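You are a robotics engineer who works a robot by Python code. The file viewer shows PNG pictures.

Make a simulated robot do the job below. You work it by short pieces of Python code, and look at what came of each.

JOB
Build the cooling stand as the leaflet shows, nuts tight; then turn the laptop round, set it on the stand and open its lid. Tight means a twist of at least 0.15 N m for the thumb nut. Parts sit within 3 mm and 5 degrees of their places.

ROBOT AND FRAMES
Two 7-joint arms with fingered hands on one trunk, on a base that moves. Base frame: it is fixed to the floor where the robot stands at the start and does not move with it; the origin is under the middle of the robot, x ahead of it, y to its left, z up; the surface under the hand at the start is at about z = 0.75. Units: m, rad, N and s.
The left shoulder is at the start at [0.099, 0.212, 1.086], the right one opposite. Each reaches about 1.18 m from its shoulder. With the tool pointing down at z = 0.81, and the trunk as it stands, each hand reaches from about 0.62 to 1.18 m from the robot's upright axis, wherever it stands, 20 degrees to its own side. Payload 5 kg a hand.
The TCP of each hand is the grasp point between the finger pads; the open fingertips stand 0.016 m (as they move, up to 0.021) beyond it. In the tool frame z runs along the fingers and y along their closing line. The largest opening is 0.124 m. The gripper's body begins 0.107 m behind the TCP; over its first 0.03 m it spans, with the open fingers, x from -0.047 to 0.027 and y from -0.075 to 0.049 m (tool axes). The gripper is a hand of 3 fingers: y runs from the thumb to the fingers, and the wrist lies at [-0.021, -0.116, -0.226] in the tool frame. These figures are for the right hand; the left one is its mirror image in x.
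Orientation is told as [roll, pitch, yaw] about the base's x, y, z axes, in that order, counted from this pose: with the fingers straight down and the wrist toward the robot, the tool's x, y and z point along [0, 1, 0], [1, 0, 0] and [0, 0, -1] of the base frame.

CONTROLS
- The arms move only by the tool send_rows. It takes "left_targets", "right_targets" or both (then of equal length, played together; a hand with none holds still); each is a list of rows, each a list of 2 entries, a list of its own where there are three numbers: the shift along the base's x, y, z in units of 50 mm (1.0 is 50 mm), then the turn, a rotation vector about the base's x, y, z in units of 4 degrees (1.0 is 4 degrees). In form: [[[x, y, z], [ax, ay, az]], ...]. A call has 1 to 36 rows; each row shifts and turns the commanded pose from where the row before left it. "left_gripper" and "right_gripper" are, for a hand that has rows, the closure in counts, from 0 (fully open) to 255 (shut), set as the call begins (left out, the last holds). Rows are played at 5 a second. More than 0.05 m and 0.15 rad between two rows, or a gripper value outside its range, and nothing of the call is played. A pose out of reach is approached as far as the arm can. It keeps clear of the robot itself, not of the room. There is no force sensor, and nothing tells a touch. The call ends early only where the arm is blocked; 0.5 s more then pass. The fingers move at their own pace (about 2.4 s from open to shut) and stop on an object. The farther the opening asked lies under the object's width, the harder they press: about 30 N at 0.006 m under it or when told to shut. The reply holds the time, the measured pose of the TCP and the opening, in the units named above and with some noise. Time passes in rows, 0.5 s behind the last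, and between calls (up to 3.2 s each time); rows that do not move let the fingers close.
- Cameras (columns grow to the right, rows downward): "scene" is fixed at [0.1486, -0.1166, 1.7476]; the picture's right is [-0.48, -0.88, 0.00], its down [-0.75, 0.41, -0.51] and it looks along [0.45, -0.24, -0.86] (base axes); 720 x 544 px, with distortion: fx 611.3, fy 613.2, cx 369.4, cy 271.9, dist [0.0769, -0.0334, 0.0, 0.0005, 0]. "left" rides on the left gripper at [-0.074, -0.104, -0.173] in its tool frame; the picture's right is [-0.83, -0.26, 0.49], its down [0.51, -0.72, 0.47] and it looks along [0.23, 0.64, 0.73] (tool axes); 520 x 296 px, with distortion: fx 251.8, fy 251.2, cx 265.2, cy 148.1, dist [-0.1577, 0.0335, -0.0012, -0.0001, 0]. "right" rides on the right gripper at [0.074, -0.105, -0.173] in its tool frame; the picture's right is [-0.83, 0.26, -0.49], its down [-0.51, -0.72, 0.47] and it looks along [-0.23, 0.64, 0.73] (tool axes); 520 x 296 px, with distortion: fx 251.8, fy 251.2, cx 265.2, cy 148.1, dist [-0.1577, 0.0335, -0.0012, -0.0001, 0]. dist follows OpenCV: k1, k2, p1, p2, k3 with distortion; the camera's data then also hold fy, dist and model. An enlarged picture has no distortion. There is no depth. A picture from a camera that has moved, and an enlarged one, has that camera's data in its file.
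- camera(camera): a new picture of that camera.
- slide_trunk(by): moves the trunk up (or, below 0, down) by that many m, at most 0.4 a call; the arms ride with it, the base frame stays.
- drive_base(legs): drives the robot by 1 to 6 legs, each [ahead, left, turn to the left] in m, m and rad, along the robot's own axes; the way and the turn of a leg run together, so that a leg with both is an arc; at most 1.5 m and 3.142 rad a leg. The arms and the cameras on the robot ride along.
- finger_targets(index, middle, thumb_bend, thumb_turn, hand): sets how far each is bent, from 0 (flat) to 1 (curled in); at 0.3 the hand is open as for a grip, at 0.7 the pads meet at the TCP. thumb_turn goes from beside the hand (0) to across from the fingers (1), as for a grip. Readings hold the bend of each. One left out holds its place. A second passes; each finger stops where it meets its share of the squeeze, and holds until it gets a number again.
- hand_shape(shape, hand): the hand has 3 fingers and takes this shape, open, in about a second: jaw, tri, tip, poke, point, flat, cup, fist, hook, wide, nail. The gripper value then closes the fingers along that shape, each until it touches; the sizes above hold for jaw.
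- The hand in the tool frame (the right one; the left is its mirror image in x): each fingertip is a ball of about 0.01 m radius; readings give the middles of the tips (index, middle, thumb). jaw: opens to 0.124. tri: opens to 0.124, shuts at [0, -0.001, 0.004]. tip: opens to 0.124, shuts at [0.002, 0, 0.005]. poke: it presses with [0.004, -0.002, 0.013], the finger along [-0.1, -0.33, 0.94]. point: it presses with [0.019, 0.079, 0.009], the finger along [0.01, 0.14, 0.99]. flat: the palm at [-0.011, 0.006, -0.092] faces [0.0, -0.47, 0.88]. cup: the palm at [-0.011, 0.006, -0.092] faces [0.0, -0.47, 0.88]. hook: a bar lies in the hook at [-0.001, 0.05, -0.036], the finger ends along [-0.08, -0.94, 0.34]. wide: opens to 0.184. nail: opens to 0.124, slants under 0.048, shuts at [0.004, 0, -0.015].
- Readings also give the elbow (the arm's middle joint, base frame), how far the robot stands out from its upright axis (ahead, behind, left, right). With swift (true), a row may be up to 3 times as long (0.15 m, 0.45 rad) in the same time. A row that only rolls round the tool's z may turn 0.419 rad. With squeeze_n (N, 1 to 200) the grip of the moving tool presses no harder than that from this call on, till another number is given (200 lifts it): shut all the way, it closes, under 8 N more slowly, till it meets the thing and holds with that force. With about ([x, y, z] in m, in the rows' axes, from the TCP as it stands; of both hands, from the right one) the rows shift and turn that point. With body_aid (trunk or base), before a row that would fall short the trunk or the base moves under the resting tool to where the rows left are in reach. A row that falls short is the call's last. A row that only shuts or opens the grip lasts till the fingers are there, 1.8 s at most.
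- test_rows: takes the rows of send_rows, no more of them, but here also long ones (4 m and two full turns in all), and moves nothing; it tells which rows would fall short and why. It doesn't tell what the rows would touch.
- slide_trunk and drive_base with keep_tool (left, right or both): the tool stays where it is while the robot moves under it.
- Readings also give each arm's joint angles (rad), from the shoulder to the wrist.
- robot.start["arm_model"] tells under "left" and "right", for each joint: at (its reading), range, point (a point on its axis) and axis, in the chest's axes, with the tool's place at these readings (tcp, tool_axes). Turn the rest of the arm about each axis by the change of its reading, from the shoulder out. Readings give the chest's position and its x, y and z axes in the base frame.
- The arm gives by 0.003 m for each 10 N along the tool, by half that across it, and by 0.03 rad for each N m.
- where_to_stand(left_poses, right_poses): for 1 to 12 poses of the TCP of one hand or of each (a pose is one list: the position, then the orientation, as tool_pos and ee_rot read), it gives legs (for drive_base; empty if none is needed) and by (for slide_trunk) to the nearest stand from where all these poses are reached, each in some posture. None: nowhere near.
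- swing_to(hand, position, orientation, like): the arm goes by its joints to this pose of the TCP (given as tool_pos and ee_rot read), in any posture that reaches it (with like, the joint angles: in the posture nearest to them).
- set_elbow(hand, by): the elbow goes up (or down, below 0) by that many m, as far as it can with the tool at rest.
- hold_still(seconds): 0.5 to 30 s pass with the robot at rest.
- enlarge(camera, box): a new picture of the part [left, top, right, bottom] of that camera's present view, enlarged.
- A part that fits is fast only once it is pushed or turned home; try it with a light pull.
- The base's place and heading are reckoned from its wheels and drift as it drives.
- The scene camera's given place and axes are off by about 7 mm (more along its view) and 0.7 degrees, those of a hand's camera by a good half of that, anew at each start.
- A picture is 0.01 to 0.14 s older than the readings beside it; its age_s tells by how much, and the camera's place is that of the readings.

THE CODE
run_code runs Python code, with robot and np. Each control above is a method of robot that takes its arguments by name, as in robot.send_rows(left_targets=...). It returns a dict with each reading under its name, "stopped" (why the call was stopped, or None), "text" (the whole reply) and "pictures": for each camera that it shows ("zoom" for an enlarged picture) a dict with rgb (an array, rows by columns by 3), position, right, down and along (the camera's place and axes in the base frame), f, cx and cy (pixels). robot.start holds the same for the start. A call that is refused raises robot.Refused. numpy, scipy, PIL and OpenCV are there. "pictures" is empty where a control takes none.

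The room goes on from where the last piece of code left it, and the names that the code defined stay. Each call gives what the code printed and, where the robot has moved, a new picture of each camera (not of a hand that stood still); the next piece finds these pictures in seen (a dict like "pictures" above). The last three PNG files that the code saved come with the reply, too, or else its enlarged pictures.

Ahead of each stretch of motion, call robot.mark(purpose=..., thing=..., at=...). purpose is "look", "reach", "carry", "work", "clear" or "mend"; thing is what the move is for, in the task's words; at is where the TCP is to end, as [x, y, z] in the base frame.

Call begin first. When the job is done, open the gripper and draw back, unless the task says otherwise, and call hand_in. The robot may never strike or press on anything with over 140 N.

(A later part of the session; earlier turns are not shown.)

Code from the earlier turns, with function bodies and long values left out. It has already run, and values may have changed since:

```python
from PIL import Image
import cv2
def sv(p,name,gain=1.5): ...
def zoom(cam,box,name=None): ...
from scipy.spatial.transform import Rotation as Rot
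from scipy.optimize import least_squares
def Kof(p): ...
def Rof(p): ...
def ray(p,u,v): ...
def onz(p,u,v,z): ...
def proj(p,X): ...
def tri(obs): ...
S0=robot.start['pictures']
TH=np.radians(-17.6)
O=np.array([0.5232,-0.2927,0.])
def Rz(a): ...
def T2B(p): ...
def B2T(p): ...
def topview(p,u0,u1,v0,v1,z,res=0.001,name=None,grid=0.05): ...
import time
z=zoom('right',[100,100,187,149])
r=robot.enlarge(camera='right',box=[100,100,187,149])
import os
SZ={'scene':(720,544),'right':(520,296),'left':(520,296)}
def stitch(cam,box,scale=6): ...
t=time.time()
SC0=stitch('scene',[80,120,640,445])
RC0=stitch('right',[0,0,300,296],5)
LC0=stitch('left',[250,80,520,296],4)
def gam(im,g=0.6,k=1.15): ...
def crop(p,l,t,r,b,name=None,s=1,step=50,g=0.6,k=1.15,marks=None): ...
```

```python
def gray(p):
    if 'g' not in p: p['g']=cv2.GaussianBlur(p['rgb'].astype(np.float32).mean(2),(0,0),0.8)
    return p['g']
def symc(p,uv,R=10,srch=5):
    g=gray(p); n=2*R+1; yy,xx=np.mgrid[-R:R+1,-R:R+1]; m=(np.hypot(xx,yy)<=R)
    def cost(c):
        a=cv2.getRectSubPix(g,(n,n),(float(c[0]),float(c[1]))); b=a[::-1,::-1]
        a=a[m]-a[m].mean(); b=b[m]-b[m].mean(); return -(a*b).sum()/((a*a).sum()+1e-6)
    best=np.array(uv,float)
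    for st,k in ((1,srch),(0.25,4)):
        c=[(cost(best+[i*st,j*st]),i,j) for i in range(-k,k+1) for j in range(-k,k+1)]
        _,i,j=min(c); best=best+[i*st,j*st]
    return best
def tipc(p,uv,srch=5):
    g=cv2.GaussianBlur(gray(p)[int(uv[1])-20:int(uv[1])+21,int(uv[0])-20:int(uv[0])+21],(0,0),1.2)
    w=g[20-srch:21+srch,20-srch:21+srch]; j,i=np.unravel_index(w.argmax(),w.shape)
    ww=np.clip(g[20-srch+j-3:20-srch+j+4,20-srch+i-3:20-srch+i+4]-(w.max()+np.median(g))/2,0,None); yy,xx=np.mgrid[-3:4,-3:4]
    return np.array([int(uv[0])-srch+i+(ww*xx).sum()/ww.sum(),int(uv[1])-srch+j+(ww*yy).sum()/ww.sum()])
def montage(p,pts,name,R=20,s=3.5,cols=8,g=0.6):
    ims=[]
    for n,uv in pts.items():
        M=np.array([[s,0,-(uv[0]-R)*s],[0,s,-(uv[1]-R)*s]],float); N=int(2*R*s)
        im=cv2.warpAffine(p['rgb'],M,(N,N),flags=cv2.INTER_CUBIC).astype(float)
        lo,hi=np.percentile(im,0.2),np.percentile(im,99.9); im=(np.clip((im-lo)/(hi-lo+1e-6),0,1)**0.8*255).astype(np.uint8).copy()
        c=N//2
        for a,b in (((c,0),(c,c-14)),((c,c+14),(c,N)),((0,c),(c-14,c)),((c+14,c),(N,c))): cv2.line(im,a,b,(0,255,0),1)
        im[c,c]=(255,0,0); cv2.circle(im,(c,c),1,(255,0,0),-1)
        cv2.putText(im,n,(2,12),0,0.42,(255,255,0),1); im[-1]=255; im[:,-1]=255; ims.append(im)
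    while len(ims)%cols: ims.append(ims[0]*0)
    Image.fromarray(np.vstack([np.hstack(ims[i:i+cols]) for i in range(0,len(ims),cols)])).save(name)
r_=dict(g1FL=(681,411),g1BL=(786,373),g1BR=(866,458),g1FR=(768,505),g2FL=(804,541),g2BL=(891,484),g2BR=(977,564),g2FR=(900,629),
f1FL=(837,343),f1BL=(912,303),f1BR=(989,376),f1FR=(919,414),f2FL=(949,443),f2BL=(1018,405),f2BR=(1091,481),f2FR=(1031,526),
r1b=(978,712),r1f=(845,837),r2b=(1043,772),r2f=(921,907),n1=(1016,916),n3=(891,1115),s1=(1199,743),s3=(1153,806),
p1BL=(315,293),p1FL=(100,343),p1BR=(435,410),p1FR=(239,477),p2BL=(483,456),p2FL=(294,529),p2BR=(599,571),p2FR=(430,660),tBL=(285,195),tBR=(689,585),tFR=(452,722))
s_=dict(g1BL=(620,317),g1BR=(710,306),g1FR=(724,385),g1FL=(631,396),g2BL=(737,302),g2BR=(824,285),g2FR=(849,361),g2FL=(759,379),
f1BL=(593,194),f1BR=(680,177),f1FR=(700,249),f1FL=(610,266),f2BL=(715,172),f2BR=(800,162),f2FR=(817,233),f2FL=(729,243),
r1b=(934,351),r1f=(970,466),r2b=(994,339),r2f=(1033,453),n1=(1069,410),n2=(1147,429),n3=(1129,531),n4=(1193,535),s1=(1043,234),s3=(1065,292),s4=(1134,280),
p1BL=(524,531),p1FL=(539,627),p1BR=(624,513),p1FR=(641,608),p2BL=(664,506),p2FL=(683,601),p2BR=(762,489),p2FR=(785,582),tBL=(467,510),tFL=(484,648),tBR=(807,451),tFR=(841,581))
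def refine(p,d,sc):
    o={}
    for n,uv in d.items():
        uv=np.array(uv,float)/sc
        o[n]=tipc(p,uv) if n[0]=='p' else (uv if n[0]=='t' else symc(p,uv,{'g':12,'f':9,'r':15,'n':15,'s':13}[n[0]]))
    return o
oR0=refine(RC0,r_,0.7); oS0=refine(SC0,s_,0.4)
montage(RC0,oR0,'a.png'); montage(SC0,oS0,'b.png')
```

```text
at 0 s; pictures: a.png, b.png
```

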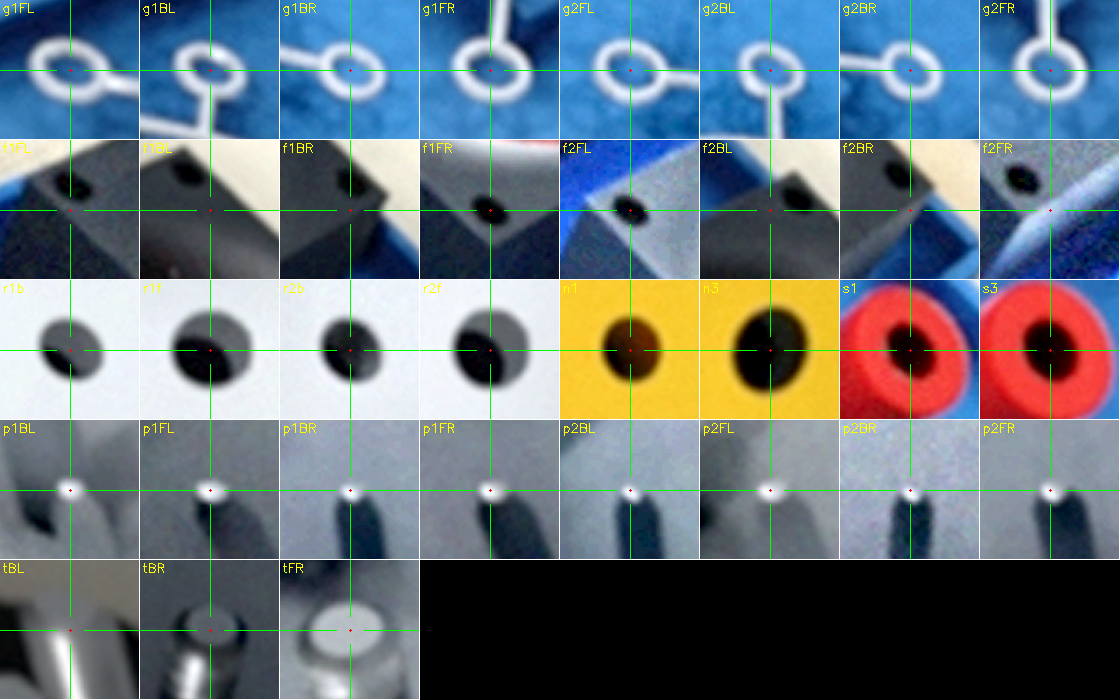

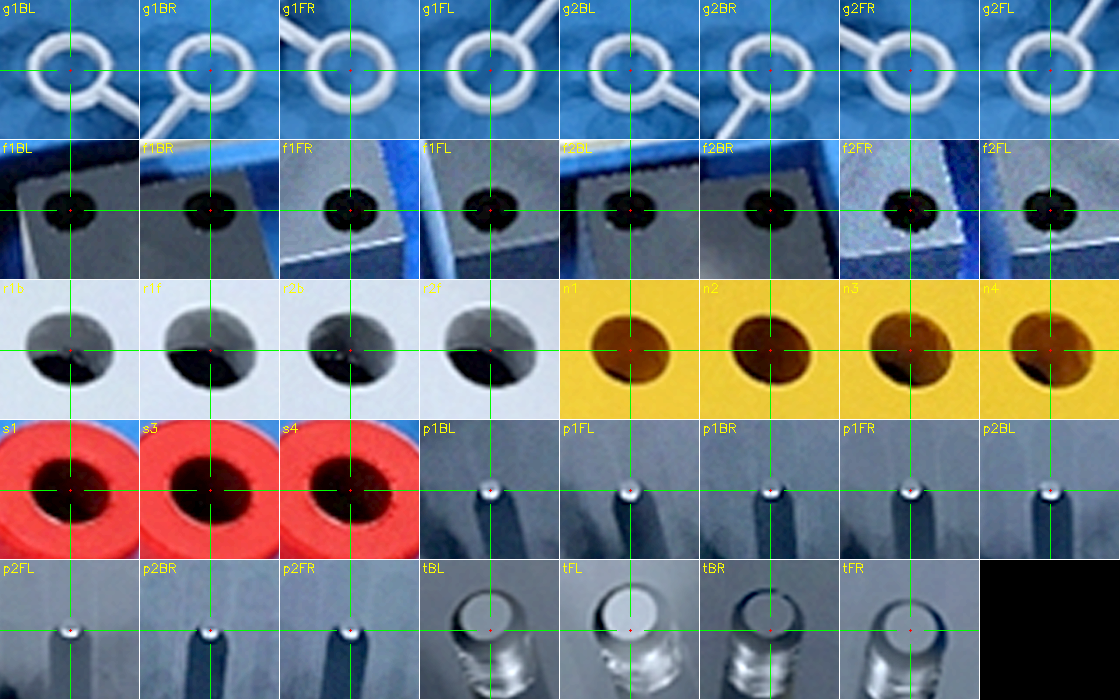

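```python
for n,d in dict(f1FL=(1,-7),f1BL=(-6,-10.5),f1BR=(0.5,-8),f2BL=(8,-3.7),f2BR=(-3,-10),f2FR=(-7.7,-8.6),r1b=(.3,-.3),r1f=(.6,-.3),r2f=(.4,-.3),tBR=(.3,-1.1),tFR=(-.9,0)).items(): oR0[n]=oR0[n]+d
oR0.pop('tBL'); oR0.pop('f1BR')
for n,d in dict(tBL=(-1.1,-4),tFL=(-.6,-5),tBR=(-.3,-4.3),tFR=(0,-1.1),r1b=(-.2,-.4),r1f=(0,-.6),r2b=(.5,-.5),r2f=(0,-.6)).items(): oS0[n]=oS0[n]+d
for n in oS0:
    if n[0]=='p': oS0[n]=oS0[n]+(0,-.4)
VIEWS=[(SC0,oS0),(RC0,oR0)]
CAL={'scene':np.zeros(6),'right':np.zeros(6),'left':np.zeros(6)}
def cpose(p,c=None,e=None):
    c=CAL[p['cam']] if c is None else c
    R=Rof(p); u,_,vt=np.linalg.svd(R); R=u@vt
    if e is not None: c=c+e
    return p['position']+R@c[:3], R@Rot.from_rotvec(c[3:]).as_matrix()
def cor(p,cam=None,e=None):
    q=dict(p); 
    if cam: q['cam']=cam
    o,R=cpose(q,None,e if e is not None else p.get('e')); q.update(position=o,right=R[:,0],down=R[:,1],along=R[:,2]); return q
def pproj(p,o,R,X):
    c=(X-o)@R; return np.stack([p['cx']+p['f']*c[:,0]/c[:,2],p['cy']+p['f']*c[:,1]/c[:,2]],1)
PTS={}
ZG=lambda n:n[0]   # points whose names start alike lie at one height
def BA(verbose=True,pose_sig=(0.0003,0.0008),side=0.0715):
    global PTS
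    names=sorted({n for p,o in VIEWS for n in o}); grp=sorted({ZG(n) for n in names})
    z0={'g':0.76,'f':0.78,'r':0.765,'n':0.765,'s':0.8,'p':0.79,'t':0.81}
    X0=[]
    for n in names:
        if n in PTS: X0.append(PTS[n])
        else:
            p,o=[(p,o) for p,o in VIEWS if n in o][0]; X0.append(onz(cor(p),*o[n],z0.get(n[0],0.76)))
    X0=np.array(X0); gi=np.array([grp.index(ZG(n)) for n in names]); ix={n:i for i,n in enumerate(names)}
    cams=['scene','right','left']; nv=len(VIEWS)
    x0=np.r_[np.concatenate([CAL[c] for c in cams]),np.zeros(6*nv),X0[:,:2].ravel(),[X0[gi==k,2].mean() for k in range(len(grp))]]
    def un(x):
        C=x[:18].reshape(3,6);E=x[18:18+6*nv].reshape(nv,6);xy=x[18+6*nv:18+6*nv+2*len(names)].reshape(-1,2);zz=x[18+6*nv+2*len(names):]
        return C,E,np.c_[xy,zz[gi]]
    def f(x,split=False):
        C,E,X=un(x);r=[];rv=[]
        for k,(p,o) in enumerate(VIEWS):
            oo,R=cpose(p,C[cams.index(p['cam'])],E[k]); ids=[ix[n] for n in o]
            d=pproj(p,oo,R,X[ids])-np.array(list(o.values())); rv.append(d); r.append(d.ravel()/0.6)
            sg=(1e-6,1e-6) if p['cam']=='scene' else pose_sig
            r.append(E[k]/np.repeat(sg,3))
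        r.append(C[0]/[.005,.005,.009,.01,.01,.01]); r.append(C[1]/np.repeat([.003,.006],3)); r.append(C[2]/np.repeat([.003,.006],3))
        if side:
          for b in ['g1','g2','p1','p2','f1','f2']:
            for a,c in (('FL','FR'),('FR','BR'),('BR','BL'),('BL','FL')):
                if b+a in ix and b+c in ix: r.append([(np.linalg.norm(X[ix[b+a]]-X[ix[b+c]])-side)/0.0003])
        return rv if split else np.concatenate(r)
    s=least_squares(f,x0,x_scale=0.001,loss='soft_l1',f_scale=2.)
    C,E,X=un(s.x)
    for k,c in enumerate(cams): CAL[c]=C[k].copy()
    for k,(p,o) in enumerate(VIEWS): p['e']=E[k].copy()
    PTS={n:X[i] for n,i in ix.items()}
    cov=np.linalg.inv(s.jac.T@s.jac); sd=np.sqrt(np.diag(cov))
    if verbose:
        print('cal',C,'\nsd',sd[:18].reshape(3,6))
        for k,d in enumerate(f(s.x,True)):
            nn=list(VIEWS[k][1]); e=np.linalg.norm(d,axis=1); print(k,VIEWS[k][0]['cam'],'rms %.2f'%np.sqrt((e**2).mean()),'worst',nn[e.argmax()],'%.1f'%e.max(),E[k])
        print('z',{g:round(X[gi==k,2][0],4) for k,g in enumerate(grp)},'sd xy',sd[18+6*nv:18+6*nv+2].round(4),'sd z',sd[-1].round(4))
BA(side=None)
for n in PTS: print(n,PTS[n],B2T(PTS[n]))
```

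```text
cal [[-0.0019 -0.0022  0.0026 -0.0192 -0.002   0.0018]
 [-0.0002  0.0009 -0.0005  0.0019 -0.0003 -0.0011]
 [-0.      0.      0.      0.     -0.     -0.    ]] 
sd [[0.004  0.0031 0.0081 0.0023 0.0036 0.0045]
 [0.0027 0.0028 0.0029 0.0031 0.0031 0.0039]
 [0.003  0.003  0.003  0.006  0.006  0.006 ]]
0 scene rms 0.19 worst p2BL 0.4 [-0. -0.  0. -0. -0.  0.]
1 right rms 0.25 worst f2BL 0.6 [-0.  0. -0.  0. -0. -0.]
z {'f': np.float64(0.7742), 'g': np.float64(0.7573), 'n': np.float64(0.7583), 'p': np.float64(0.7946), 'r': np.float64(0.7638), 's': np.float64(0.7944), 't': np.float64(0.8155)} sd xy [0.0074 0.004 ] sd z 0.0061
f1BL [ 0.8202 -0.3894  0.7742] [ 0.3124 -0.0023  0.7742]
f1BR [ 0.8008 -0.4587  0.7742] [ 0.3148 -0.0743  0.7742]
f1FL [ 0.7508 -0.3698  0.7742] [ 0.2402 -0.0047  0.7742]
f1FR [ 0.7314 -0.4391  0.7742] [ 0.2427 -0.0766  0.7742]
f2BL [ 0.7919 -0.4865  0.7742] [ 0.3147 -0.1035  0.7742]
f2BR [ 0.7676 -0.5543  0.7742] [ 0.3121 -0.1755  0.7742]
f2FL [ 0.724  -0.4622  0.7742] [ 0.2427 -0.1008  0.7742]
f2FR [ 0.6998 -0.5301  0.7742] [ 0.2402 -0.1729  0.7742]
g1BL [ 0.7146 -0.3589  0.7573] [ 0.2024 -0.0053  0.7573]
g1BR [ 0.6893 -0.4263  0.7573] [ 0.1987 -0.0772  0.7573]
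g1FL [ 0.6473 -0.3335  0.7573] [ 0.1306 -0.0014  0.7573]
g1FR [ 0.6218 -0.4009  0.7573] [ 0.1267 -0.0733  0.7573]
g2BL [ 0.6823 -0.447   0.7573] [ 0.1984 -0.099   0.7573]
g2BR [ 0.6629 -0.5164  0.7573] [ 0.2008 -0.171   0.7573]
g2FL [ 0.613  -0.4276  0.7573] [ 0.1264 -0.1014  0.7573]
g2FR [ 0.5935 -0.497   0.7573] [ 0.1288 -0.1735  0.7573]
n1 [ 0.476  -0.6209  0.7583] [ 0.0542 -0.3271  0.7583]
n2 [ 0.4347 -0.6636  0.7583] [ 0.0277 -0.3803  0.7583]
n3 [ 0.3739 -0.6005  0.7583] [-0.0492 -0.3385  0.7583]
n4 [ 0.3501 -0.6401  0.7583] [-0.06   -0.3834  0.7583]
p1BL [ 0.5693 -0.2087  0.7946] [0.0186 0.094  0.7946]
p1BR [ 0.5474 -0.2771  0.7946] [0.0184 0.0222 0.7946]
p1FL [ 0.5007 -0.1868  0.7946] [-0.0535  0.0942  0.7946]
p1FR [ 0.4788 -0.2553  0.7946] [-0.0537  0.0222  0.7946]
p2BL [ 0.5388 -0.3045  0.7946] [ 0.0184 -0.0065  0.7946]
p2BR [ 0.5169 -0.3732  0.7946] [ 0.0183 -0.0786  0.7946]
p2FL [ 0.47   -0.2827  0.7946] [-0.0537 -0.0066  0.7946]
p2FR [ 0.4482 -0.3514  0.7946] [-0.0538 -0.0786  0.7946]
r1b [ 0.5668 -0.5566  0.7638] [ 0.1214 -0.2384  0.7638]
r1f [ 0.4709 -0.5261  0.7638] [ 0.0207 -0.2383  0.7638]
r2b [ 0.5534 -0.6039  0.7638] [ 0.1229 -0.2875  0.7638]
r2f [ 0.4574 -0.5733  0.7638] [ 0.0221 -0.2874  0.7638]
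s1 [ 0.6026 -0.6769  0.7944] [ 0.1918 -0.3423  0.7944]
s3 [ 0.5498 -0.6601  0.7944] [ 0.1364 -0.3422  0.7944]
s4 [ 0.533  -0.7128  0.7944] [ 0.1364 -0.3975  0.7944]
tBL [ 0.5936 -0.1802  0.8155] [0.0331 0.1286 0.8155]
tBR [ 0.5203 -0.4106  0.8155] [ 0.0329 -0.1133  0.8155]
tFL [ 0.4977 -0.1494  0.8155] [-0.0676  0.1289  0.8155]
tFR [ 0.4244 -0.3801  0.8155] [-0.0678 -0.1132  0.8155]
at 0 s; pictures: none, as the robot has not moved
```

```python
BA(side=0.0715)
def plate_frame():
    global TH,O
    c=np.mean([PTS[n] for n in PTS if n[0]=='p'],0)
    d=sum(PTS['p2'+a+'R']-PTS['p1'+a+'L'] for a in 'BF'); TH=np.arctan2(d[1],d[0])+np.pi/2; O=np.array([c[0],c[1],0])
plate_frame(); print(np.degrees(TH),O)
for n in PTS: print(n,B2T(PTS[n]),end=';  ')
AM=robot.start['arm_model']
R0=np.array([[0,1,0],[1,0,0],[0,0,-1.]]).T
def rpy2R(rpy): return Rot.from_euler('xyz',rpy).as_matrix()@R0
def R2rpy(R): return Rot.from_matrix(R@R0.T).as_euler('xyz')
ST=dict(robot.start)
def chest(st=None):
    st=st or ST; return np.array(st['chest position']),np.array(st['chest axes']).T
def fk(h,q,ch=None,pts=False):
    m=AM[h]; R=np.eye(3); t=np.zeros(3); P=[]
    for i in range(7):
        a=np.array(m['axis'][i]);p=np.array(m['point'][i]); P.append(R@p+t)
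        Ri=Rot.from_rotvec(a/np.linalg.norm(a)*(q[i]-m['at'][i])).as_matrix()
        t=t+R@(p-Ri@p); R=R@Ri
    c,C=ch or chest()
    pos=c+C@(R@np.array(m['tcp'])+t); Rt=C@R@np.array(m['tool_axes']).T
    return (pos,Rt,[c+C@p for p in P]) if pts else (pos,Rt)
def ik(h,pos,R,q0,ch=None,w=0.002,mar=0.03):
    rg=np.array(AM[h]['range']); lo,hi=rg[:,0]+mar,rg[:,1]-mar; q0=np.clip(q0,lo+1e-4,hi-1e-4)
    def f(q):
        p,Rt=fk(h,q,ch); return np.r_[p-pos,0.3*Rot.from_matrix(Rt@R.T).as_rotvec(),w*(q-q0)]
    s=least_squares(f,q0,bounds=(lo,hi),max_nfev=60); return s.x,np.linalg.norm(s.fun[:6])
print(fk('right',ST['right_joint angles']),fk('left',ST['left_joint angles'])[0])
def Rd(yaw_deg): return Rz(TH+np.radians(yaw_deg))@R0   # tool down, yaw counted in the table's frame
for nm,P in dict(plateR=T2B([-.05,-.12,.82]),plateL=T2B([-.05,.12,.82]),fan=T2B([.29,-.05,.77]),nut=T2B([-.04,-.39,.76])).items():
    q=np.array(ST['right_joint angles']);out=[]
    for rng in (range(0,241,30),range(0,-181,-30)):
        q=np.array(ST['right_joint angles'])
        for y in rng:
            q,e=ik('right',P,Rd(y),q); out.append((y,round(e,3)))
    print(nm,[(y,float(e)) for y,e in sorted(set(out))])
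```

```text
cal [[-0.0006 -0.0023  0.0069 -0.0195 -0.0019  0.002 ]
 [-0.0004  0.0005 -0.0009  0.0018 -0.0004 -0.0008]
 [ 0.      0.      0.      0.     -0.      0.    ]] 
sd [[0.0033 0.003  0.0031 0.002  0.0034 0.0045]
 [0.0027 0.0027 0.0029 0.003  0.0029 0.0039]
 [0.003  0.003  0.003  0.006  0.006  0.006 ]]
0 scene rms 0.20 worst p2BL 0.4 [-0. -0.  0. -0. -0.  0.]
1 right rms 0.25 worst f2BL 0.6 [-0.  0. -0.  0. -0. -0.]
z {'f': np.float64(0.7776), 'g': np.float64(0.7608), 'n': np.float64(0.7619), 'p': np.float64(0.7979), 'r': np.float64(0.7673), 's': np.float64(0.7977), 't': np.float64(0.8186)} sd xy [0.003  0.0039] sd z 0.003
-17.699678615955232 [ 0.5072 -0.281   0.    ]
f1BL [ 0.3275 -0.0096  0.7776];  f1BR [ 0.33   -0.081   0.7776];  f1FL [ 0.256  -0.012   0.7776];  f1FR [ 0.2585 -0.0834  0.7776];  f2BL [ 0.33   -0.11    0.7776];  f2BR [ 0.3275 -0.1814  0.7776];  f2FL [ 0.2585 -0.1075  0.7776];  f2FR [ 0.2561 -0.179   0.7776];  g1BL [ 0.2184 -0.0126  0.7608];  g1BR [ 0.2148 -0.084   0.7608];  g1FL [ 0.1471 -0.0089  0.7608];  g1FR [ 0.1434 -0.0803  0.7608];  g2BL [ 0.2145 -0.1057  0.7608];  g2BR [ 0.217  -0.1771  0.7608];  g2FL [ 0.1431 -0.1082  0.7608];  g2FR [ 0.1456 -0.1797  0.7608];  n1 [ 0.0718 -0.3323  0.7619];  n2 [ 0.0456 -0.3851  0.7619];  n3 [-0.0309 -0.3438  0.7619];  n4 [-0.0415 -0.3884  0.7619];  p1BL [0.0358 0.0857 0.7979];  p1BR [0.0357 0.0143 0.7979];  p1FL [-0.0357  0.0857  0.7979];  p1FR [-0.0358  0.0143  0.7979];  p2BL [ 0.0358 -0.0142  0.7979];  p2BR [ 0.0358 -0.0857  0.7979];  p2FL [-0.0358 -0.0143  0.7979];  p2FR [-0.0358 -0.0858  0.7979];  r1b [ 0.1383 -0.2441  0.7673];  r1f [ 0.0384 -0.2442  0.7673];  r2b [ 0.1399 -0.2928  0.7673];  r2f [ 0.0399 -0.2929  0.7673];  s1 [ 0.2084 -0.3471  0.7977];  s3 [ 0.1534 -0.3471  0.7977];  s4 [ 0.1534 -0.4021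  0.7977];  tBL [0.0502 0.12   0.8186];  tBR [ 0.0503 -0.1201  0.8186];  tFL [-0.0498  0.1201  0.8186];  tFR [-0.0496 -0.1201  0.8186];  (array([ 0.4124, -0.5702,  1.0146]), array([[ 0.    ,  1.    , -0.0005],
       [ 1.    , -0.    ,  0.0003],
       [ 0.0003, -0.0005, -1.    ]])) [ 0.8552 -0.0369  1.0041]
plateR [(-180, 0.109), (-150, 0.086), (-120, 0.057), (-90, 0.028), (-60, 0.062), (-30, 0.091), (0, 0.084), (30, 0.047), (60, 0.0), (90, 0.0), (120, 0.0), (150, 0.0), (180, 0.0), (210, 0.0), (240, 0.0)]
plateL [(-180, 0.225), (-150, 0.18), (-120, 0.145), (-90, 0.094), (-60, 0.027), (-30, 0.027), (0, 0.06), (30, 0.061), (60, 0.029), (90, 0.0), (120, 0.0), (150, 0.0), (180, 0.0), (210, 0.0), (240, 0.0)]
fan [(-180, 0.125), (-150, 0.057), (-120, 0.0), (-90, 0.0), (-60, 0.0), (-30, 0.0), (0, 0.0), (30, 0.0), (60, 0.0), (90, 0.0), (120, 0.0), (150, 0.0), (180, 0.0), (210, 0.0), (240, 0.075)]
nut [(-180, 0.146), (-150, 0.056), (-120, 0.0), (-90, 0.0), (-60, 0.0), (-30, 0.0), (0, 0.0), (30, 0.0), (60, 0.0), (90, 0.0), (120, 0.0), (150, 0.0), (180, 0.0), (210, 0.017), (240, 0.105)]
at 0 s; pictures: none, as the robot has not moved
```

```python
print(B2T([0,0,0]))
# fast damped IK
def fkJ(h,q,ch=None):
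    m=AM[h]; R=np.eye(3); t=np.zeros(3); P=[];A=[]
    for i in range(7):
        a=np.array(m['axis'][i]);a=a/np.linalg.norm(a);p=np.array(m['point'][i]); P.append(R@p+t);A.append(R@a)
        th=q[i]-m['at'][i]; Kx=np.array([[0,-a[2],a[1]],[a[2],0,-a[0]],[-a[1],a[0],0]]); Ri=np.eye(3)+np.sin(th)*Kx+(1-np.cos(th))*Kx@Kx
        t=t+R@(p-Ri@p); R=R@Ri
    c,C=ch or chest()
    pos=c+C@(R@np.array(m['tcp'])+t); Rt=C@R@np.array(m['tool_axes']).T
    P=np.array(P)@C.T+c; A=np.array(A)@C.T
    return pos,Rt,np.vstack([np.cross(A,pos-P).T,0.3*A.T]),P
def ik(h,pos,R,q0,ch=None,mar=0.05,it=40):
    rg=np.array(AM[h]['range']); lo,hi=rg[:,0]+mar,rg[:,1]-mar; q=np.clip(q0,lo,hi); mid=(lo+hi)/2; hw=(hi-lo)/2
    for k in range(it):
        p,Rt,J,_=fkJ(h,q,ch); e=np.r_[pos-p,0.3*cv2.Rodrigues(R@Rt.T)[0].ravel()]
        if np.linalg.norm(e)<2e-4 and k>3: break
        g=-0.1*((q-mid)/hw)**7*(k<it-10)
        W=np.ones(7)
        for _ in range(3):
            Jw=J*W; Ji=Jw.T@np.linalg.inv(Jw@Jw.T+1e-4*np.eye(6)); dq=Ji@e+(np.eye(7)-Ji@Jw)@(g*W)
            bad=((q<=lo+1e-9)&(dq<0))|((q>=hi-1e-9)&(dq>0))
            if not bad.any(): break
            W[bad]=0
        dq*=min(1,0.3/ (np.abs(dq).max()+1e-9)); q=np.clip(q+dq,lo,hi)
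    return q,np.linalg.norm(e)
def ch_at(u,v,hd=0):
    c,C=chest(robot.start); Rr=Rz(TH+np.radians(hd)); return T2B([u,v,0])+Rr@c, Rr@C
def yawrange(h,P,ch,y0=90):
    q0,e=ik(h,P,Rd(y0),np.array(robot.start[h+'_joint angles']),ch,it=100)
    if e>0.002: return None
    out=[]
    for sg in (-1,1):
        q=q0;y=y0
        while abs(y-y0)<300:
            q,e=ik(h,P,Rd(y+sg*15),q,ch)
            if e>0.002: break
            y+=sg*15
        out.append(y)
    return tuple(out)
TG=dict(FR=[-.05,-.12,.82],FL=[-.05,.12,.82],BL=[.05,.12,.82],fanp=[0,-.05,.79],fan=[.29,-.05,.77],nut=[-.04,-.39,.76],sp=[.2,-.4,.79])
for u in (-.57,-.66,-.72,-.78):
    for v in (0.11,0.0):
        ch=ch_at(u,v); print(u,v,{n:yawrange('right',T2B(P),ch) for n,P in TG.items()})
```

```text
[-0.5687  0.1135  0.    ]
-0.57 0.11 {'FR': (45, 240), 'FL': (45, 135), 'BL': (15, 120), 'fanp': (60, 240), 'fan': (-30, 90), 'nut': (-120, 195), 'sp': (-150, 180)}
-0.57 0.0 {'FR': (75, 210), 'FL': None, 'BL': None, 'fanp': (-15, 165), 'fan': None, 'nut': (0, 225), 'sp': (15, 195)}
-0.66 0.11 {'FR': (45, 240), 'FL': (15, 120), 'BL': (15, 90), 'fanp': (60, 195), 'fan': None, 'nut': (0, 195), 'sp': (-135, 105)}
-0.66 0.0 {'FR': (60, 180), 'FL': None, 'BL': None, 'fanp': (-15, 135), 'fan': None, 'nut': (15, 210), 'sp': (-120, 120)}
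-0.72 0.11 {'FR': (45, 225), 'FL': (15, 105), 'BL': None, 'fanp': (-60, 165), 'fan': None, 'nut': (0, 195), 'sp': None}
-0.72 0.0 {'FR': (-60, 165), 'FL': None, 'BL': None, 'fanp': (-15, 120), 'fan': None, 'nut': (15, 210), 'sp': (-90, 90)}
-0.78 0.11 {'FR': (-105, 195), 'FL': (15, 90), 'BL': None, 'fanp': (-60, 135), 'fan': None, 'nut': (0, 180), 'sp': None}
-0.78 0.0 {'FR': (-45, 135), 'FL': None, 'BL': None, 'fanp': (0, 90), 'fan': None, 'nut': (15, 195), 'sp': None}
at 0 s; pictures: none, as the robot has not moved
```

```python
def pose(P,R): return [float(a) for a in np.r_[P,R2rpy(R)]]
def wts(right=None,left=None):
    kw={}
    if right: kw['right_poses']=[pose(*a) for a in right]
    if left: kw['left_poses']=[pose(*a) for a in left]
    try: r=robot.where_to_stand(**kw); return r['text']
    except robot.Refused as e: return 'refused '+str(e)
t=time.time()
print(wts([(T2B([0,-.05,.83]),Rd(0)),(T2B([0,.05,.83]),Rd(0)),(T2B([.29,-.05,.77]),Rd(0)),(T2B([.29,-.15,.85]),Rd(0))]),time.time()-t)
print(wts([(T2B([-.05,-.12,.85]),Rd(y)) for y in (0,60,120,180)]+[(T2B([.05,.12,.85]),Rd(y)) for y in (0,60,120,180)]+[(T2B([.29,-.05,.77]),Rd(0)),(T2B([.2,-.4,.79]),Rd(90)),(T2B([-.04,-.39,.76]),Rd(180))]),time.time()-t)
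print(wts([(T2B([-.05,-.12,.85]),Rd(y)) for y in (-90,0,90)]+[(T2B([.05,.12,.85]),Rd(y)) for y in (-90,0,90)]+[(T2B([.29,-.05,.77]),Rd(0)),(T2B([.2,-.4,.79]),Rd(90)),(T2B([-.04,-.39,.76]),Rd(90))]),time.time()-t)
# random restarts with my own model, for several chest heights (same bow)
rng=np.random.default_rng(0)
def reach(h,P,R,ch,n=12):
    rg=np.array(AM[h]['range'])
    for k in range(n):
        q,e=ik(h,P,R,rng.uniform(rg[:,0],rg[:,1])*0.8,ch,it=50)
        if e<0.002: return q
    return None
for dz in (0,0.15,0.28):
  for u in (-.57,-.70):
    ch=ch_at(u,0.11); ch=(ch[0]+[0,0,dz],ch[1])
    print(dz,u,{n:yawrange('right',T2B(P),ch) for n,P in TG.items()})
```

```text
legs: [[-0.075, 0.0, 0.0]]
by: 0.0 0.39566946029663086
legs: []
by: 0.2 0.8242480754852295
legs: []
by: 0.2 1.1744096279144287
0 -0.57 {'FR': (45, 240), 'FL': (45, 135), 'BL': (15, 120), 'fanp': (60, 240), 'fan': (-30, 90), 'nut': (-120, 195), 'sp': (-150, 180)}
0 -0.7 {'FR': (45, 225), 'FL': (15, 120), 'BL': (15, 90), 'fanp': (-75, 165), 'fan': None, 'nut': (-135, 195), 'sp': None}
0.15 -0.57 {'FR': (15, 255), 'FL': (-45, 270), 'BL': (15, 105), 'fanp': (-75, 255), 'fan': None, 'nut': (-210, 195), 'sp': (-150, 165)}
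0.15 -0.7 {'FR': (-90, 225), 'FL': (15, 105), 'BL': None, 'fanp': (60, 150), 'fan': None, 'nut': (-135, 180), 'sp': None}
0.28 -0.57 {'FR': (-105, 255), 'FL': (-75, 270), 'BL': (-75, 240), 'fanp': (-105, 255), 'fan': (-135, 120), 'nut': (-210, 195), 'sp': (-195, 150)}
0.28 -0.7 {'FR': (-105, 225), 'FL': (-75, 240), 'BL': None, 'fanp': (-105, 225), 'fan': None, 'nut': (-210, 180), 'sp': None}
at 0 s; pictures: scene
```

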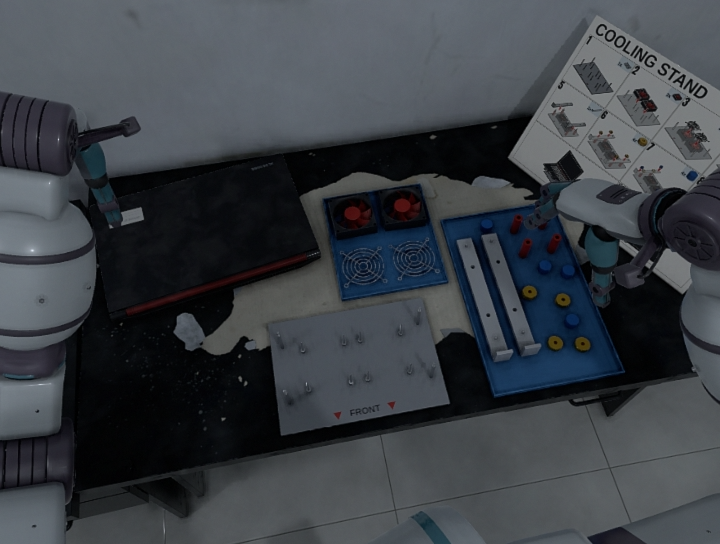

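```python
def upd(r):
    for k,v in r.items():
        if k not in ('pictures',): ST[k]=v
    return r
def fl(P): return [round(float(a),4) for a in P]
robot.mark(purpose='reach',thing='fan',at=fl(T2B([.293,-.0465,.77])))
r=upd(robot.slide_trunk(by=0.25,keep_tool='right')); print(r['text'])
```

```text
time_s: 4.4
left_tool_pos: [0.8557, -0.0367, 1.2518]
left_ee_rot: [0.003, 0.002, 0.002]
left_grip_width: 0.1237
left_shape: jaw
left_bend: [0.3, 0.3, 0.3, 0.97]
left_fingertips: [[-0.0093, 0.0713, 0.0037], [0.0159, 0.072, 0.0045], [0.0004, -0.0726, 0.0017]]
left_joint angles: [1.393, -0.093, -0.384, 1.391, 0.098, -1.868, 0.412]
left_elbow: [0.4786, 0.1537, 1.1611]
right_tool_pos: [0.4115, -0.5709, 1.0142]
right_ee_rot: [0.002, 0.001, -0.001]
right_grip_width: 0.1237
right_shape: jaw
right_bend: [0.3, 0.3, 0.3, 0.97]
right_fingertips: [[0.0086, 0.071, 0.0043], [-0.0162, 0.072, 0.0048], [-0.0002, -0.0717, 0.0014]]
right_joint angles: [-0.141, 0.709, 0.817, 2.227, 1.026, -1.51, -0.042]
right_elbow: [-0.0835, -0.5425, 1.0132]
trunk travel left (down, up): [-0.525, 0.038]
robot x, y, heading: [0.002, -0.0035, -0.004]
stands out: [0.951, 0.26, 0.283, 0.661]
chest position: [0.0175, -0.0001, 1.3446]
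chest axes: [[0.9632, 0.0, -0.2687], [0.0, 1.0, 0.0], [0.2687, 0.0, 0.9632]]
at 4 s; pictures: scene, left
```

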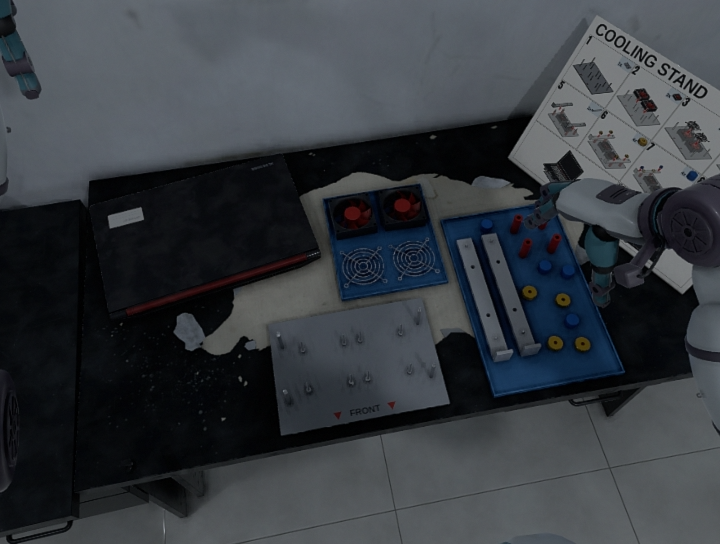

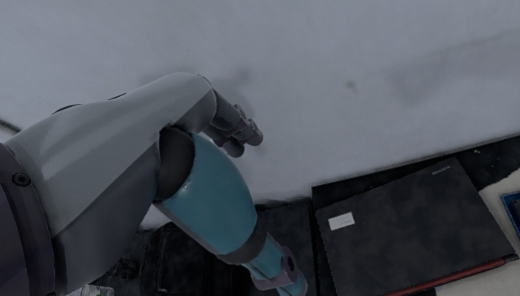

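```python
zoom('left',[190,95,290,165],'a.png'); zoom('scene',[520,170,640,320],'b.png'); crop(RC0,950,200,1450,520,'c.png',2,50,0.5,1.3);
```

```text
at 4 s; pictures: a.png, b.png, c.png
```

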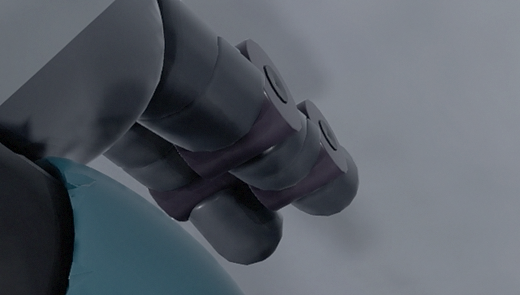

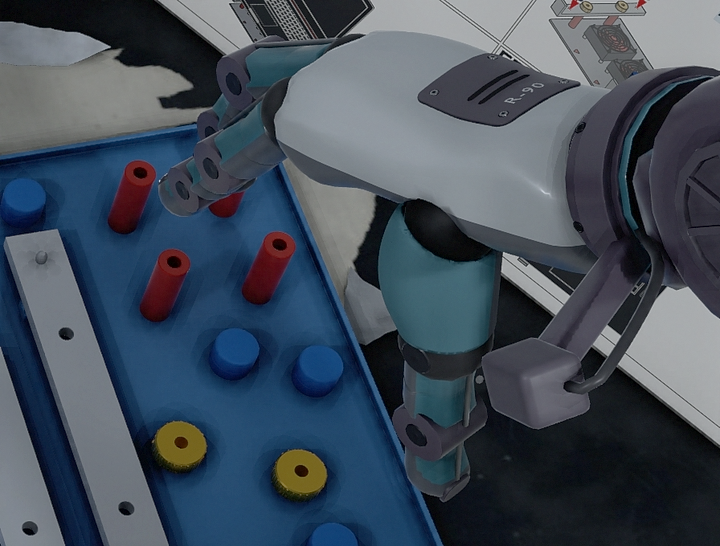

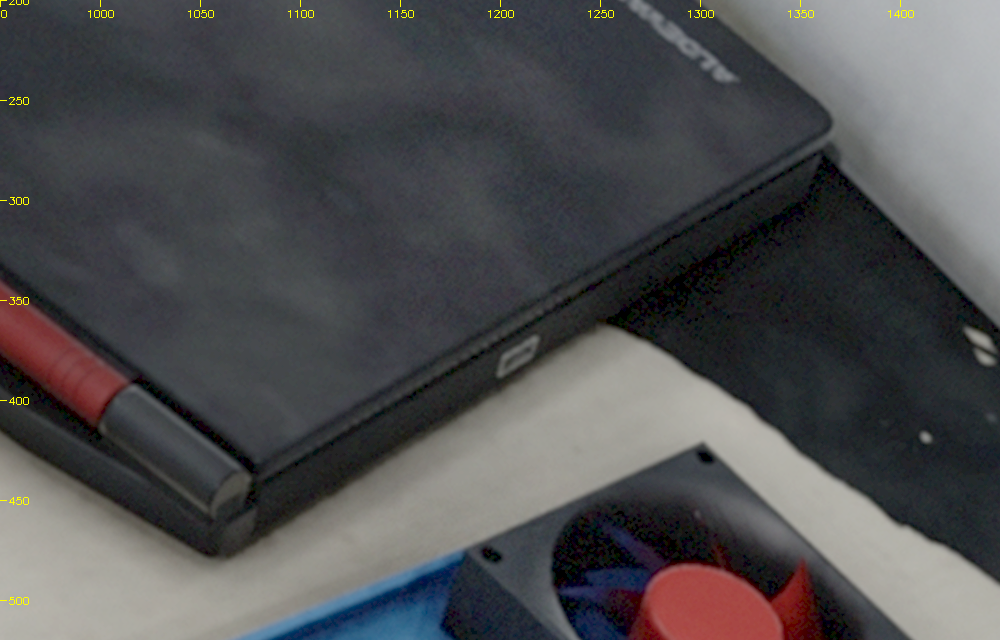

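```python
def pair(X,name,Rr=0.02,views=None,s=None,marks=None,g=0.6):
    ims=[]
    for p in (views or [SC0,RC0]):
        q=cor(p); uv=proj(q,X); d=np.linalg.norm(X-q['position']); Rp=int(q['f']*Rr/d); sc=200/Rp
        uv=np.round(uv); im=crop(q,uv[0]-Rp,uv[1]-Rp,uv[0]+Rp,uv[1]+Rp,None,sc,20 if Rp<90 else 50,g,marks=None if marks is None else proj(q,marks)); ims.append(cv2.resize(im,(400,400)))
    im=np.hstack(ims)
    if name: Image.fromarray(im).save(name)
    return im
Image.fromarray(np.vstack([np.hstack([pair(T2B([.125,-.2,.757]),None),pair(T2B([.125,.003,.757]),None)]),np.hstack([pair(T2B([-.085,-.215,.757]),None),pair(T2B([.08,-.135,.757]),None,0.035)])])).save('a.png')
```

```text
at 4 s; pictures: a.png
```

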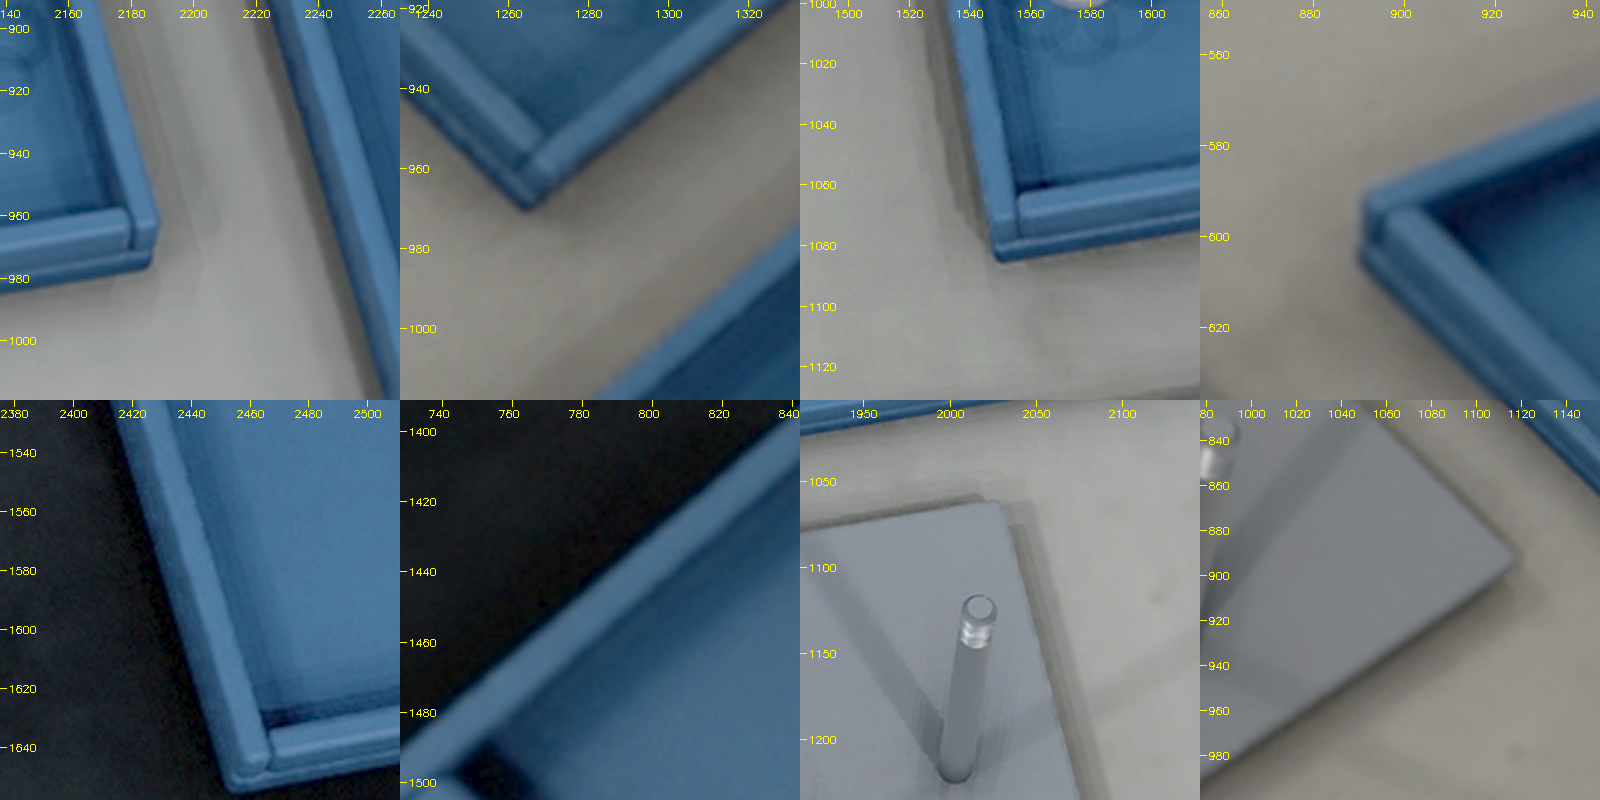

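```python
def tri2(a,b,A=None,B=None):
    X,e=tri([(cor(A or SC0),*a),(cor(B or RC0),*b)]); return B2T(X),e
print('rim top',tri2((1547,1069),(891,592)),'bottom',tri2((1549,1085),(890,605)))
print('plate BR',tri2((2030,1061),(1119,894)),'FR',tri2((2196,1692),(522,1298)))
print('tri tip',tri2((1852,1727),(287,1023)))
print('table chip',tri2((2188,1257),(1006,1048)))
print('rail corner',tri2((2328,705),(1513,953)),tri2((2238,716),(1467,906)))
print('laptop',tri2((1412,765),(1078,438)))
CMD={'right':[np.array([0.4114,-0.5707,1.0144]),R0.copy()],'left':[np.array([0.8555,-0.037,1.252]),R0.copy()]}
def meas(h): return np.array(ST[h+'_tool_pos']),rpy2R(ST[h+'_ee_rot'])
def rv(R): return Rot.from_matrix(R).as_rotvec()
def RV(v): return Rot.from_rotvec(v).as_matrix()
def path(h,wps,v=0.04,w=0.12,rnd=0.03,n=None,ease=True,start=None):
    """smooth rows through waypoints [(pos,R)], corners rounded"""
    P=[start or CMD[h]]+[(np.array(p,float),R) for p,R in wps]
    seg=[max(np.linalg.norm(b[0]-a[0])/v,np.linalg.norm(rv(b[1]@a[1].T))/w,1e-6) for a,b in zip(P,P[1:])]
    cs=np.r_[0,np.cumsum(seg)]; L=cs[-1]
    def at(s):
        s=min(max(s,0),L); i=min(np.searchsorted(cs,s,side='right')-1,len(seg)-1); f=(s-cs[i])/seg[i]; a,b=P[i],P[i+1]
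        return a[0]+f*(b[0]-a[0]),RV(f*rv(b[1]@a[1].T))@a[1]
    if n is None: n=max(1,int(np.ceil(L+(1.5 if ease and L>0.6 else 0))))
    wt=np.ones(n)
    if ease and n>=3:
        wt[0]=wt[-1]=0.45
        if n>=6: wt[1]=wt[-2]=0.8
    ss=np.cumsum(wt)/wt.sum()*L; out=[]
    for s in ss:
        p,R=at(s); d=min(rnd/v,s,L-s)
        if d>1e-6 and len(P)>2: p=np.mean([at(s+k*d)[0] for k in np.linspace(-1,1,7)],0)
        out.append((p,R))
    return out
def rows_of(h,poses,start=None):
    p0,Ra=start or CMD[h]; rows=[]
    for p,R in poses:
        rows.append([[float(a) for a in (p-p0)/0.05],[float(a) for a in np.degrees(rv(R@Ra.T))/4]]); p0,Ra=p,R
    return rows
def status(h):
    p,R=meas(h); print(h,'t',ST['time_s'],'T',B2T(p),'err mm',(1000*Rz(TH).T@(p-CMD[h][0])).round(1),'mrad',(1000*Rz(TH).T@rv(R@CMD[h][1].T)).round(1),'w',ST[h+'_grip_width'],'q',ST[h+'_joint angles'],'chest',ST['chest position'])
def test(right=None,left=None):
    kw={}
    if right: kw['right_targets']=rows_of('right',right)
    if left: kw['left_targets']=rows_of('left',left)
    return robot.test_rows(**kw)['text']
def play(right=None,left=None,quiet=False,**kw):
    if right: kw['right_targets']=rows_of('right',right)
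    if left: kw['left_targets']=rows_of('left',left)
    r=upd(robot.send_rows(**kw))
    for h,ps in (('right',right),('left',left)):
        if ps:
            CMD[h]=[ps[-1][0].copy(),ps[-1][1].copy()]
            if not quiet: status(h)
    if r['stopped']: print('STOPPED',r['stopped'],r['text'])
    return r
def cen(b): return np.mean([PTS[b+k] for k in ('FL','FR','BL','BR')],0)
def ang(b):
    d=PTS[b+'BL']+PTS[b+'BR']-PTS[b+'FL']-PTS[b+'FR']; e=PTS[b+'BL']+PTS[b+'FL']-PTS[b+'BR']-PTS[b+'FR']
    return np.degrees(np.arctan2(d[1]-e[0],d[0]+e[1])-TH)
for b in ('f1','f2','g1','g2','p1','p2'): print(b,B2T(cen(b)),ang(b))
c=cen('f1')
ps=path('right',[(c+[0,0,0.09],Rd(ang('f1')))])
print(len(ps),test(ps+path('right',[(c+[0,0,0.0],Rd(ang('f1'))),(c+[0,0,0.07],Rd(0)),(T2B([0,.05,.85]),Rd(0)),(T2B([0,.05,.79]),Rd(0))],start=ps[-1])))
```

```text
rim top (array([0.1232, 0.0042, 0.7572]), [0.0005, 0.0005]) bottom (array([0.1225, 0.0041, 0.7494]), [0.0002, 0.0002])
plate BR (array([ 0.1   , -0.1401,  0.7553]), [0.0001, 0.0001]) FR (array([-0.0998, -0.1402,  0.7547]), [0.0, 0.0])
tri tip (array([-0.0922, -0.0447,  0.7561]), [0.0001, 0.0001])
table chip (array([ 0.0229, -0.1668,  0.7734]), [0.0024, 0.0024])
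rail corner (array([ 0.1972, -0.2581,  0.771 ]), [0.0003, 0.0003]) (array([ 0.2012, -0.2305,  0.7666]), [0.0003, 0.0003])
laptop (array([0.2296, 0.0286, 0.7717]), [0.0, 0.0])
f1 [ 0.293  -0.0465  0.7776] 1.9758007098435661
f2 [ 0.293  -0.1445  0.7776] -1.980811650359085
g1 [ 0.181  -0.0465  0.7608] -2.958341745808788
g2 [ 0.18   -0.1427  0.7608] 2.0378085669607002
p1 [-0.      0.05    0.7979] -0.02176583515467858
p2 [ 0.     -0.05    0.7979] 0.06808785272810387
12 every row is in reach
right fingertips at the last pose, as now bent (base frame): [[0.594, -0.246, 0.786], [0.588, -0.27, 0.785], [0.455, -0.211, 0.788]]
at 4 s; pictures: scene
```

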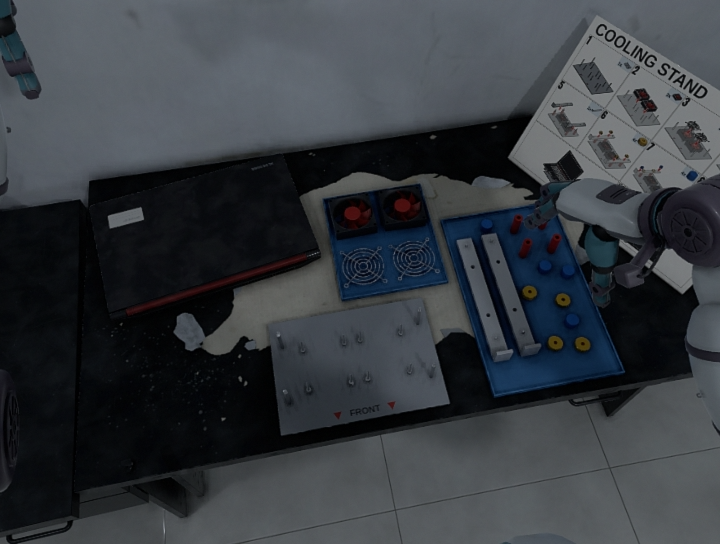

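```python
def cnt(w): return int(round(np.clip(255*(1-w/0.124),0,255)))
c=cen('f1')
robot.mark(purpose='reach',thing='fan',at=fl(c))
r=play(path('right',[(c+[0,0,0.06],Rd(ang('f1')))]),right_gripper=cnt(0.102))
print(r['text'])
p=r['pictures']['right']; P,R=meas('right'); print(R.T@(p['position']-P)); print(R.T@Rof(p))
p=S0['right']; P=np.array(robot.start['right_tool_pos']);R=rpy2R(robot.start['right_ee_rot']); print(R.T@(p['position']-P)); print(R.T@Rof(p))
```

```text
right t 7.5 T [ 0.2942 -0.0459  0.8368] err mm [ 1.3  0.6 -0.8] mrad [-0.2  5.   3.4] w 0.1018 q [0.649, 0.482, -0.122, 1.548, 0.288, -1.276, 0.37] chest [0.0158, 0.0003, 1.3468]
time_s: 7.5
left_tool_pos: [0.8554, -0.0362, 1.2533]
left_ee_rot: [0.003, 0.0, 0.002]
left_grip_width: 0.1237
left_shape: jaw
left_bend: [0.3, 0.3, 0.3, 0.97]
left_fingertips: [[-0.0093, 0.0713, 0.0037], [0.0159, 0.072, 0.0045], [0.0004, -0.0726, 0.0017]]
left_joint angles: [1.388, -0.091, -0.386, 1.389, 0.098, -1.864, 0.412]
left_elbow: [0.4762, 0.1539, 1.1626]
right_tool_pos: [0.7736, -0.4142, 0.8368]
right_ee_rot: [0.0, 0.005, -0.271]
right_grip_width: 0.1018
right_shape: jaw
right_bend: [0.37, 0.37, 0.38, 0.98]
right_fingertips: [[0.0074, 0.0603, 0.0053], [-0.0166, 0.0592, 0.005], [0.0005, -0.0621, 0.0034]]
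right_joint angles: [0.649, 0.482, -0.122, 1.548, 0.288, -1.276, 0.37]
right_elbow: [0.2278, -0.4297, 0.9586]
right joints allow a turn about the tool's z of: [2.967, -2.618]
trunk travel left (down, up): [-0.525, 0.038]
robot x, y, heading: [0.002, -0.0035, -0.004]
stands out: [0.951, 0.26, 0.283, 0.514]
chest position: [0.0158, 0.0003, 1.3468]
chest axes: [[0.9647, 0.0, -0.2632], [0.0001, 1.0, 0.0], [0.2632, 0.0, 0.9647]]
Traceback (most recent call last):
  File "code18", line 7, in <module>
    p=r['pictures']['right']; P,R=meas('right'); print(R.T@(p['position']-P)); print(R.T@Rof(p))
      ~~~~~~~~~~~~~^^^^^^^^^
KeyError: 'right'
at 8 s; pictures: scene, right
```

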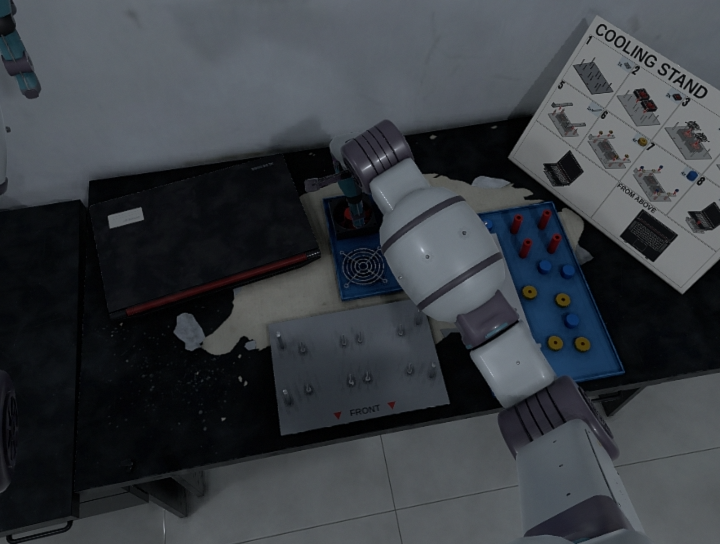

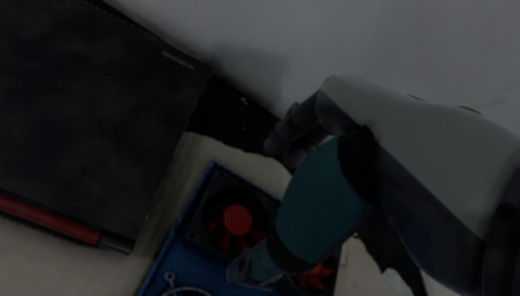

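```python
p=seen['right']; P,R=meas('right'); print(R.T@(p['position']-P)); print(R.T@Rof(p))
p=S0['right']; P=np.array(robot.start['right_tool_pos']);R=rpy2R(robot.start['right_ee_rot']); print(R.T@(p['position']-P)); print(R.T@Rof(p))
LF=stitch('scene',[505,60,720,300])
crop(LF,0,0,LF['rgb'].shape[1],LF['rgb'].shape[0],'a.png',1,0,0.8,1.2)
RC1=stitch('right',[150,150,350,296],6)
crop(RC1,0,0,RC1['rgb'].shape[1],RC1['rgb'].shape[0],'b.png',0.8,100,0.5,1.3);
```

```text
[ 0.075  -0.1036 -0.1724]
[[-0.8281 -0.51   -0.2324]
 [ 0.2631 -0.7198  0.6424]
 [-0.4949  0.4709  0.7303]]
[ 0.0731 -0.1014 -0.1723]
[[-0.8295 -0.508  -0.2322]
 [ 0.2629 -0.722   0.64  ]
 [-0.4929  0.4698  0.7324]]
at 8 s; pictures: a.png, b.png
```

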